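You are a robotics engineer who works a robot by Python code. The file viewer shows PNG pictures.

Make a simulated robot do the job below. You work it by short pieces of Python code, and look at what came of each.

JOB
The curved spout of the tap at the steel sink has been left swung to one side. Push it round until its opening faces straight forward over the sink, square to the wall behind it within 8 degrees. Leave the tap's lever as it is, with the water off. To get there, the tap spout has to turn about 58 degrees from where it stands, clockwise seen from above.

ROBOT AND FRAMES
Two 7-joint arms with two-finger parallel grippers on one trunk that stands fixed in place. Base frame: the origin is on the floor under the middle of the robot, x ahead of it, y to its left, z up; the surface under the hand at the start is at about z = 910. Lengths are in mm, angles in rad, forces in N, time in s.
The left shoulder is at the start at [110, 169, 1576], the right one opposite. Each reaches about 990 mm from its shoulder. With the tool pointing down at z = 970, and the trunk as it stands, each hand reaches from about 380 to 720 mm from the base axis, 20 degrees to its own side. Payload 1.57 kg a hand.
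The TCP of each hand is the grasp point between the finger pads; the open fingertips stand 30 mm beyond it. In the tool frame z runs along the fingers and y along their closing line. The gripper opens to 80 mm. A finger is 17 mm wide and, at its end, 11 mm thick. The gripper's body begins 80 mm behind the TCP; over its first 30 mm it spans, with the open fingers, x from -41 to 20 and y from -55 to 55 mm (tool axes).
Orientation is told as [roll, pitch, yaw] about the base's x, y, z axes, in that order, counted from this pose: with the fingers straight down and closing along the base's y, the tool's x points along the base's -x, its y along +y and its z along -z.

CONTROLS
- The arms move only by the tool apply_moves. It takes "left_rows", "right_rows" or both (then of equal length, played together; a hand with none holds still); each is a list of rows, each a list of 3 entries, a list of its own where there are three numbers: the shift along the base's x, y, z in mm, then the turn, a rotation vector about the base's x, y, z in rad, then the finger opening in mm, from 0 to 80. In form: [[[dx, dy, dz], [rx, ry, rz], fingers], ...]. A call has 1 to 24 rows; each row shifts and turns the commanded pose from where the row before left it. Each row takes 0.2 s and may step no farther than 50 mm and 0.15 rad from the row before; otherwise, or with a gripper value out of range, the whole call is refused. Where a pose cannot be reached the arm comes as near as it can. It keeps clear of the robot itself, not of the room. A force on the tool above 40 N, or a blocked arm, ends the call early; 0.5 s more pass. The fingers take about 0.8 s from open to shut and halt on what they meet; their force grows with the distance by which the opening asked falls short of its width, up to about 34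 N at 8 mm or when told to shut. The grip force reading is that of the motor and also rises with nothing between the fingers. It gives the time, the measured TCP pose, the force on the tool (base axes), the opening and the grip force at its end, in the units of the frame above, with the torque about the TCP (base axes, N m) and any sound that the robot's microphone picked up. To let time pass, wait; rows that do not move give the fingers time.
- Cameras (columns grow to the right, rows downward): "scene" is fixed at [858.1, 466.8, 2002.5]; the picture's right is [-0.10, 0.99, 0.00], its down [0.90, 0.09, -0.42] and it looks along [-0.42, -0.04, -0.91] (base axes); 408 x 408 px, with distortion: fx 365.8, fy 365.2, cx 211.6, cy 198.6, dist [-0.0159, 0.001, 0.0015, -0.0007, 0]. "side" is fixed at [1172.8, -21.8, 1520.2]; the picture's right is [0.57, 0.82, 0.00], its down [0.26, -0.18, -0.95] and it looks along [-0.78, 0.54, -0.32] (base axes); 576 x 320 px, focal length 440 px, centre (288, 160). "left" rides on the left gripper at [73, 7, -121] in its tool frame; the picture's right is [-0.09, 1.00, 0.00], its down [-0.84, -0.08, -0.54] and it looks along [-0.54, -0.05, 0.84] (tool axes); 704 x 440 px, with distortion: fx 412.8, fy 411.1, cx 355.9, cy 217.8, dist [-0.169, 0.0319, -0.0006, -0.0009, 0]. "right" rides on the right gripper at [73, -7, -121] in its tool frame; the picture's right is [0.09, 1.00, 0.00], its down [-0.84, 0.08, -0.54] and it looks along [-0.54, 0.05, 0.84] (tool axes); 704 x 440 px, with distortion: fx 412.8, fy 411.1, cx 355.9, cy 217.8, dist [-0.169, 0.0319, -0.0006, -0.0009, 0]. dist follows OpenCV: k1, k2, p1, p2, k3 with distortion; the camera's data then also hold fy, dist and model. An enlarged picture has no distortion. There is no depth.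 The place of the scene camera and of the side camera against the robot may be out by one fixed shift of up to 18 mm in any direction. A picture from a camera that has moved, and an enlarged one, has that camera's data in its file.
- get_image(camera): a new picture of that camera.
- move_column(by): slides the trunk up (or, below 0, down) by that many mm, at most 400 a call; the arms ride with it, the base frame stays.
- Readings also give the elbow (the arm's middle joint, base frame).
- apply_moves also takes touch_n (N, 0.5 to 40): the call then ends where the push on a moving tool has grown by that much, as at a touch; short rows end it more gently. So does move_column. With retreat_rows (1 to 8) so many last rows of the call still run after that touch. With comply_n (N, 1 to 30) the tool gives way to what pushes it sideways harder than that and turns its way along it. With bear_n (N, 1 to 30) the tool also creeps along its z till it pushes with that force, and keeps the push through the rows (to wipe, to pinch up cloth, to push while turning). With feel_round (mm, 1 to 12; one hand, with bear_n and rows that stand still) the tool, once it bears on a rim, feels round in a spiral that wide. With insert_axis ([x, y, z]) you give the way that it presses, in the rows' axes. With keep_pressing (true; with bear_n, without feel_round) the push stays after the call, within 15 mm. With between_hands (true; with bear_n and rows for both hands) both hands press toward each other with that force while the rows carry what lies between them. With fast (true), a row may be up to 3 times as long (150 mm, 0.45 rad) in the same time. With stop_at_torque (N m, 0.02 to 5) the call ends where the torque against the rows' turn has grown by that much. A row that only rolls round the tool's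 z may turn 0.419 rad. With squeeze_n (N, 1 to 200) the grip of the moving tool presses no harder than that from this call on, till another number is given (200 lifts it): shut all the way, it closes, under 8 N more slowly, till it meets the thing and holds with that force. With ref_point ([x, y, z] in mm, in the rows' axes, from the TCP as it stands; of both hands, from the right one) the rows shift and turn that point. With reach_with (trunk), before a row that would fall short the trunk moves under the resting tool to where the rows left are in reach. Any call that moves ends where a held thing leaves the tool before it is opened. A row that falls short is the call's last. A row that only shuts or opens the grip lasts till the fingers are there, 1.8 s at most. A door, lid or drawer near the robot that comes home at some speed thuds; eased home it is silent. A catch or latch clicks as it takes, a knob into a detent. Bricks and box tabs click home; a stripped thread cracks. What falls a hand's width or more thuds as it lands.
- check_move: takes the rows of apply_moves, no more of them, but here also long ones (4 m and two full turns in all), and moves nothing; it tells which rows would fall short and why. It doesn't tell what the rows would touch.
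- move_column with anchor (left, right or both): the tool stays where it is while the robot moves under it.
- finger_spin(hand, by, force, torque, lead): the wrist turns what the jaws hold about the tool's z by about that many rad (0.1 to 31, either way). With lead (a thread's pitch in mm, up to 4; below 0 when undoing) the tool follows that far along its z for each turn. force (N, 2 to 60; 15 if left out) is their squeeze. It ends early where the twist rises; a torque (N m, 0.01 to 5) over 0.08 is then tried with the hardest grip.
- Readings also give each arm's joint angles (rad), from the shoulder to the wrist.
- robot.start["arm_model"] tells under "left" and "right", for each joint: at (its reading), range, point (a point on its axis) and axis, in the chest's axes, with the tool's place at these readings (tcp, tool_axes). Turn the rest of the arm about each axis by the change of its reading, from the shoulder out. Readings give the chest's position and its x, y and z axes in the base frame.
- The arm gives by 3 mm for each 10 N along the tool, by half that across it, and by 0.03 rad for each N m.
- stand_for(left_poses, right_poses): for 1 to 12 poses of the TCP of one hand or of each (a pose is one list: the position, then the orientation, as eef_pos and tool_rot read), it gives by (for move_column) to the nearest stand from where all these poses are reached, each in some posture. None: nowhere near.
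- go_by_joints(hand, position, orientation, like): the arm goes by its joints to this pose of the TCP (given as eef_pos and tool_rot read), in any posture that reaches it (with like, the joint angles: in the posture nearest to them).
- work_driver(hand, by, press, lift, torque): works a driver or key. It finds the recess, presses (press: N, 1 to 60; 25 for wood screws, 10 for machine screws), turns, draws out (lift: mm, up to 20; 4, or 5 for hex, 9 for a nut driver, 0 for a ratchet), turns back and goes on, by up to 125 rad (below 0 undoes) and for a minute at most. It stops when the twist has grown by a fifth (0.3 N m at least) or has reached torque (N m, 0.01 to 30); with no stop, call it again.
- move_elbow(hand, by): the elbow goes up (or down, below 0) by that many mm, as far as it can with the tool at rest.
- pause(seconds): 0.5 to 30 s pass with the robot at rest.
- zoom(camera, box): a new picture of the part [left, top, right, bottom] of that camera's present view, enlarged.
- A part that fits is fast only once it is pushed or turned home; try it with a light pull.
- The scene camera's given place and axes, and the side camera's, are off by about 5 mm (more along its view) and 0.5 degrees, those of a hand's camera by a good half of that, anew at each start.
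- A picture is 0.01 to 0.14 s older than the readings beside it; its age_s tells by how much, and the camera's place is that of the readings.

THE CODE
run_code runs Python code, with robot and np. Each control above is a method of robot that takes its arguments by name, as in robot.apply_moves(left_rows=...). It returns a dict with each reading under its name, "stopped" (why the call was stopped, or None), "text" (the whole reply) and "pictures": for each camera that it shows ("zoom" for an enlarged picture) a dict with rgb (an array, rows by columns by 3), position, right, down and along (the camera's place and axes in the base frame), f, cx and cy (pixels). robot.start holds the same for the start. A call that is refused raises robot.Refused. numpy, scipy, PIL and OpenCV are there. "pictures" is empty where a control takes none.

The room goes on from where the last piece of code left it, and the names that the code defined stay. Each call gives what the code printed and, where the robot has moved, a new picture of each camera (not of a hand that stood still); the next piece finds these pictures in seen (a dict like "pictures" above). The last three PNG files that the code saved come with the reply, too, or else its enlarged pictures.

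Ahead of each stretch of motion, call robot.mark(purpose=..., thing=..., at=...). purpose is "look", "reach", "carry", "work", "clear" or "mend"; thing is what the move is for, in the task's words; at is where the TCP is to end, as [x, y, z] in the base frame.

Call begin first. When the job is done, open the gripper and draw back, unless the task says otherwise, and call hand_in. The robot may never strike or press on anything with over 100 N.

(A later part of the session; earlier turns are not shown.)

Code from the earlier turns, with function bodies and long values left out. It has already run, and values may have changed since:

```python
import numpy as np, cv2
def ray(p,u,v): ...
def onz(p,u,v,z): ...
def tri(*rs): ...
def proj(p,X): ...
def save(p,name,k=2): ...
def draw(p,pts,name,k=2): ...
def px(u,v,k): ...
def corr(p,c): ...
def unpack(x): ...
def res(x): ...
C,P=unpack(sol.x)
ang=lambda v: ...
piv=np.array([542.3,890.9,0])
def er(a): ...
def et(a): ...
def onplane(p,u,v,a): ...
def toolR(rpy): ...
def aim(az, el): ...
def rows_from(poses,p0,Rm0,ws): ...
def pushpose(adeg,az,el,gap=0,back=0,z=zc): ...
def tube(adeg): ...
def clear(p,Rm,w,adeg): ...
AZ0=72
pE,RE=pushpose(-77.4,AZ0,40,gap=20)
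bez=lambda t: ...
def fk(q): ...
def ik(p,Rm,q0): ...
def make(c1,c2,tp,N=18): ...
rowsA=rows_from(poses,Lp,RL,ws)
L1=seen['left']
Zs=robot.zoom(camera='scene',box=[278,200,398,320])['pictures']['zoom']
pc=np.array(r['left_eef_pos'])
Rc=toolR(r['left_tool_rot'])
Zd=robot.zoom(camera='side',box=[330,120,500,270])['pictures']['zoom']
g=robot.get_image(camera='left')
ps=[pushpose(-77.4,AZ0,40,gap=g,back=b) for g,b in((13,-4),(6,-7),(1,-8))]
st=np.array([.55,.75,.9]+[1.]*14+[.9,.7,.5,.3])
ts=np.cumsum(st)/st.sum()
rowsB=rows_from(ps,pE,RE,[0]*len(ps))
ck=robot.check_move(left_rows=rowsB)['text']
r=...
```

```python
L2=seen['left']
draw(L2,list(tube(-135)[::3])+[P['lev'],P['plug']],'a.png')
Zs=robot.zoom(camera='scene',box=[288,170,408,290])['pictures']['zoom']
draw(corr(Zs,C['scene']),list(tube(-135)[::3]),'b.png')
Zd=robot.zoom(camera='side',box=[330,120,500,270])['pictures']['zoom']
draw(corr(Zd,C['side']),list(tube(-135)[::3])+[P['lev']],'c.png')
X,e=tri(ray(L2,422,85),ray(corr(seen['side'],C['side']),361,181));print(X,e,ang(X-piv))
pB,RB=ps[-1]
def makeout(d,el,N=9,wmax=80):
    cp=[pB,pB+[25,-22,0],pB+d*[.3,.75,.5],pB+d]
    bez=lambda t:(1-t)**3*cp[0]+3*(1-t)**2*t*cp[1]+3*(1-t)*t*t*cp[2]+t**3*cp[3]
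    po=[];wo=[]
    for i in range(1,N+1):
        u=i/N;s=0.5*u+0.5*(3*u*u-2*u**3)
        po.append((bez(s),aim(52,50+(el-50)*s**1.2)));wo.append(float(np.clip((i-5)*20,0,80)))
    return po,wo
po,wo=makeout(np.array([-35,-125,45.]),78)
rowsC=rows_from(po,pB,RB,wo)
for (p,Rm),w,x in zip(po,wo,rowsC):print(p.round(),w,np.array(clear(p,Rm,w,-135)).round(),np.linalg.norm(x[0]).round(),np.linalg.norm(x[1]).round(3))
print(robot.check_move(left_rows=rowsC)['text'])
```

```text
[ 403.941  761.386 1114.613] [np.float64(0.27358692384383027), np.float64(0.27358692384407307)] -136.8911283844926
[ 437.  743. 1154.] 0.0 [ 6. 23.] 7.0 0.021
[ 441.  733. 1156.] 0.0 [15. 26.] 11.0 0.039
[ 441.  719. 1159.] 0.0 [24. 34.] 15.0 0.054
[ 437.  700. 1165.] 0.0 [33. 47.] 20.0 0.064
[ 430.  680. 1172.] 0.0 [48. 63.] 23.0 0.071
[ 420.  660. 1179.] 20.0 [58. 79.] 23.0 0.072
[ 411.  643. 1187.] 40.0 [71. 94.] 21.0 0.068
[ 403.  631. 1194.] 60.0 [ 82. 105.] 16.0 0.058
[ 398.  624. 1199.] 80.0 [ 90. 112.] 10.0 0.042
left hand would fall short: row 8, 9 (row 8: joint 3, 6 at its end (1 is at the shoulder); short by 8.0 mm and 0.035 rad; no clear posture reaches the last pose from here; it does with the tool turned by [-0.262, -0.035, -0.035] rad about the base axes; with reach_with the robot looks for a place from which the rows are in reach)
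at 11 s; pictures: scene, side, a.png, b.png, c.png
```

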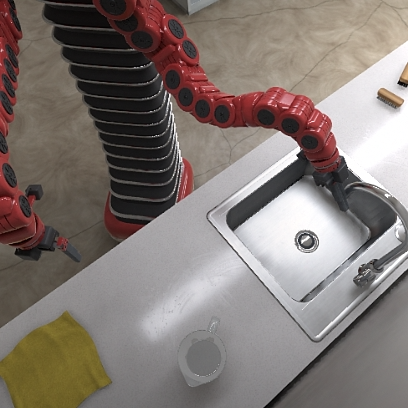

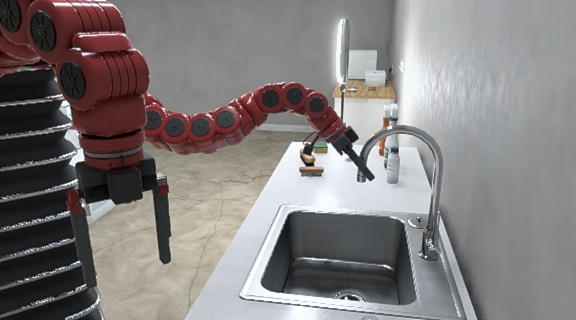

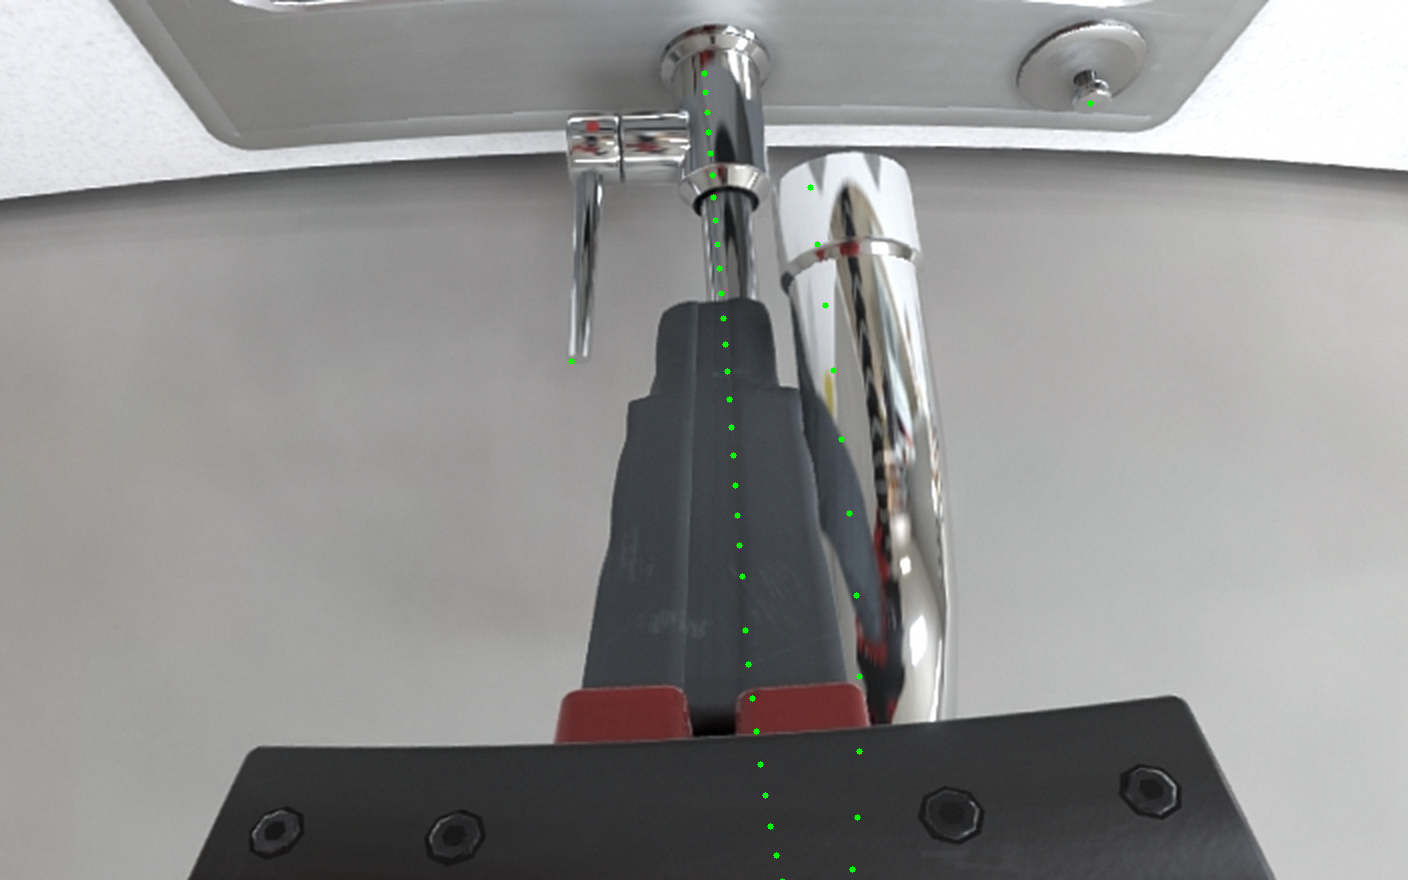

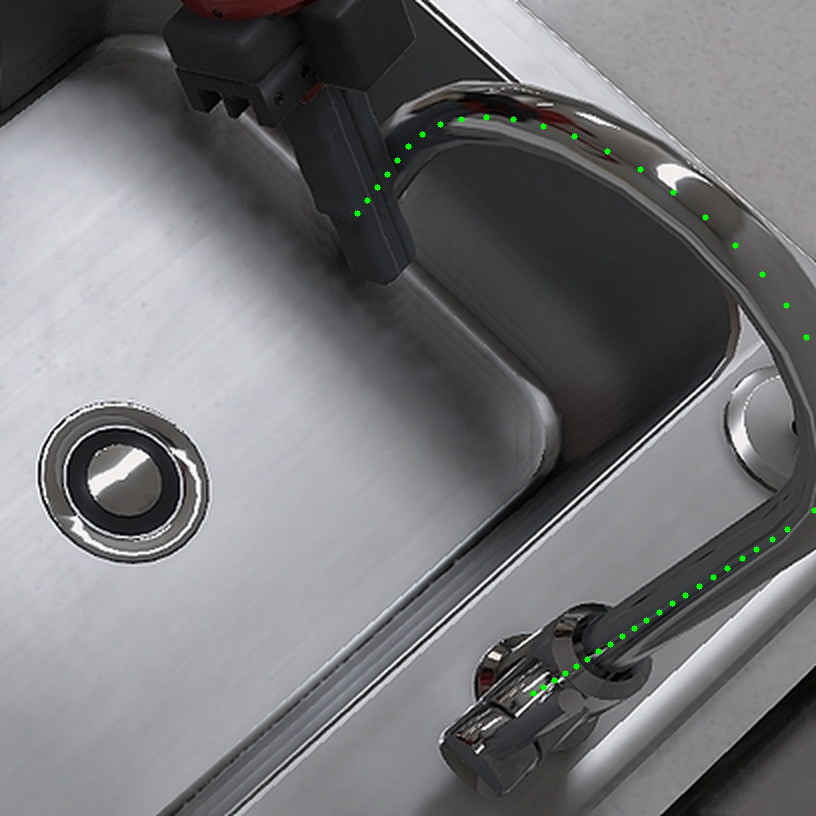

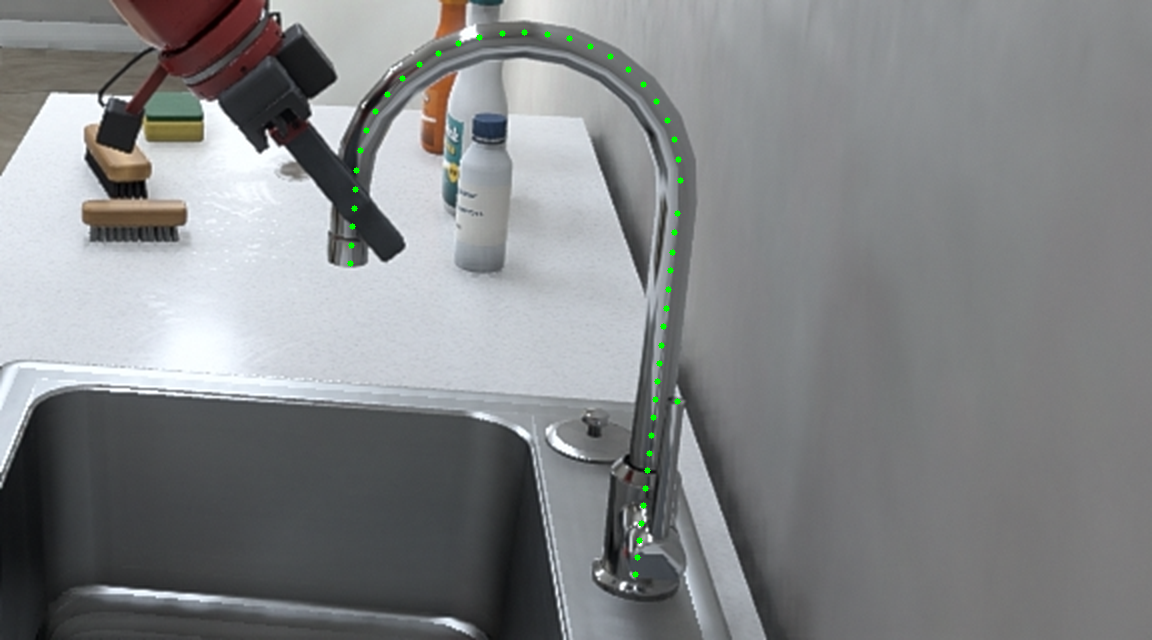

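```python
ok=None
for d,el in [([-45,-140,45.],62),([-45,-140,30.],58),([-35,-130,30.],60),([-25,-130,20.],60)]:
    po,wo=makeout(np.array(d),el)
    rowsC=rows_from(po,pB,RB,wo)
    ck=robot.check_move(left_rows=rowsC)['text'];print(d,el,ck)
    if ck.startswith('every row'): ok=True;break
cl=np.array([clear(p,Rm,w,-136.5) for (p,Rm),w in zip(po,wo)]);print(cl.round())
if ok and cl.min()>3:
    robot.mark(purpose='clear',thing='tap spout',at=[float(v) for v in po[-1][0]])
    r=robot.apply_moves(left_rows=rowsC);print(r['text'])
    Zs=robot.zoom(camera='scene',box=[288,170,408,290])['pictures']['zoom']
    draw(corr(Zs,C['scene']),list(tube(-135)[::3]),'b.png')
    Zd=robot.zoom(camera='side',box=[330,120,500,270])['pictures']['zoom']
    draw(corr(Zd,C['side']),list(tube(-135)[::3])+[P['lev']],'c.png')
```

```text
[-45, -140, 45.0] 62 every row is in reach
[[ 11.  24.]
 [ 20.  30.]
 [ 30.  41.]
 [ 40.  59.]
 [ 56.  81.]
 [ 69. 104.]
 [ 83. 125.]
 [ 95. 141.]
 [103. 152.]]
time_s: 13.2
left_eef_pos: [386.5, 608.3, 1200.8]
left_tool_rot: [0.003, -0.49, 0.901]
left_force: [-0.5, -0.2, -1.5]
left_moment: [0.0, 0.03, 0.02]
left_width: 79.9
left_grasp_force: 0.0
left_joint angles: [1.169, 0.215, -0.504, 0.536, -1.049, -0.688, -0.709]
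left_elbow: [336.2, 347.0, 1325.4]
right_eef_pos: [671.6, 96.8, 1253.3]
right_tool_rot: [-0.002, 0.001, 0.001]
right_force: [1.4, 0.4, 0.0]
right_moment: [0.02, 0.02, 0.03]
right_width: 79.8
right_grasp_force: 0.1
right_joint angles: [-0.443, 0.599, 0.0, 0.012, 0.0, -0.616, 0.443]
right_elbow: [490.1, 12.8, 1505.3]
left joints allow a turn about the tool's z of: [2.269, -3.665]
trunk travel left (down, up): [-890.0, 0.0]
chest position: [4.9, 1.4, 1492.1]
chest axes: [[1.0, 0.0, -0.0028], [0.0, 1.0, -0.0014], [0.0028, 0.0014, 1.0]]
at 13 s; pictures: scene, left, side, b.png, c.png
```

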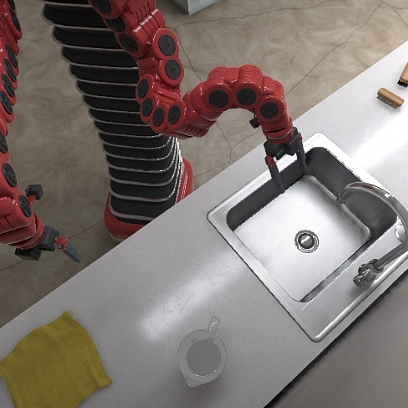

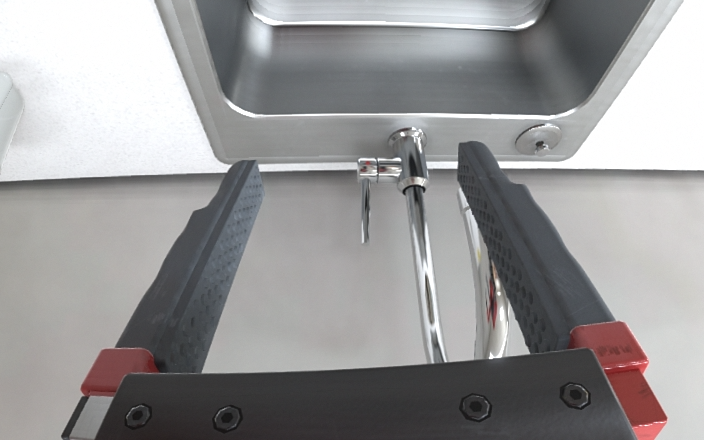

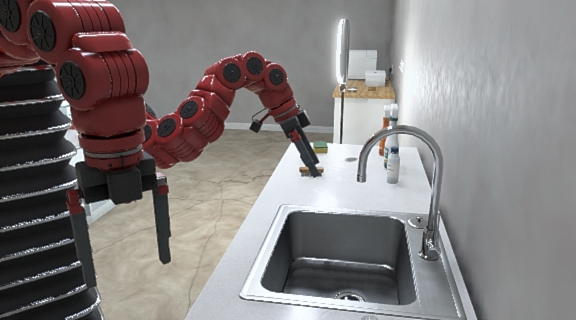

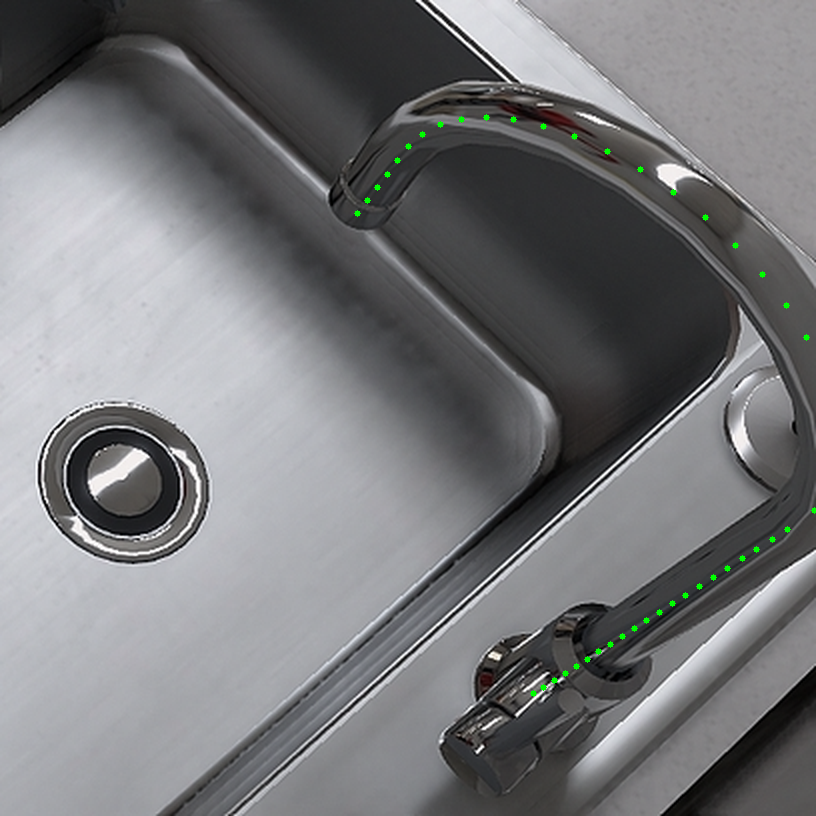

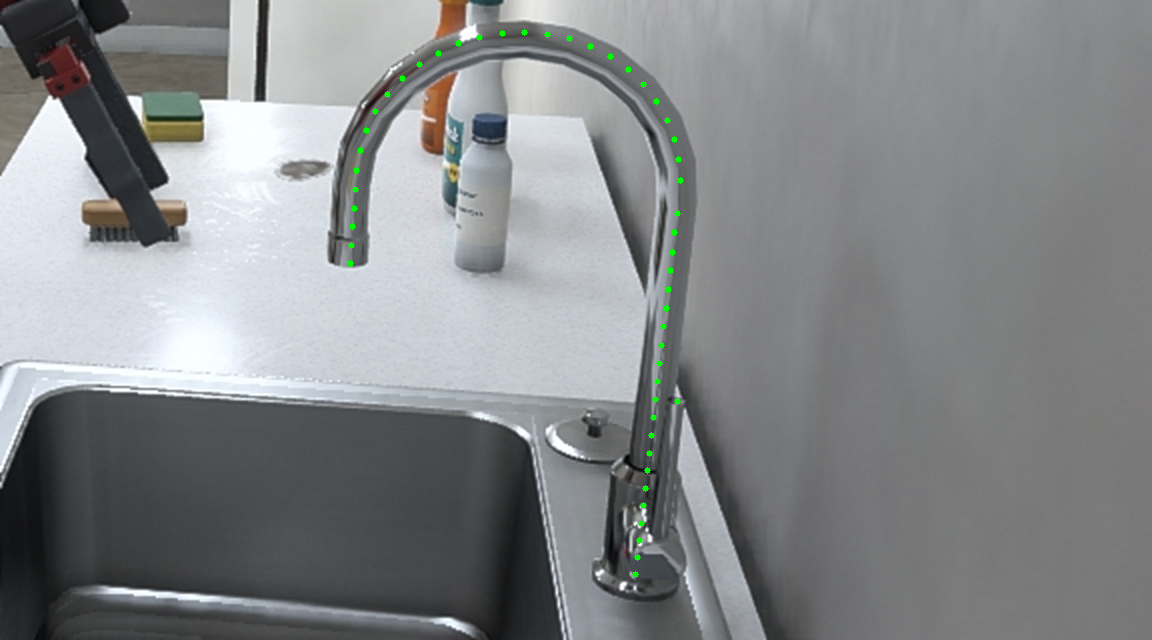

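Request:
hand_in()

```text
Handed in.
```

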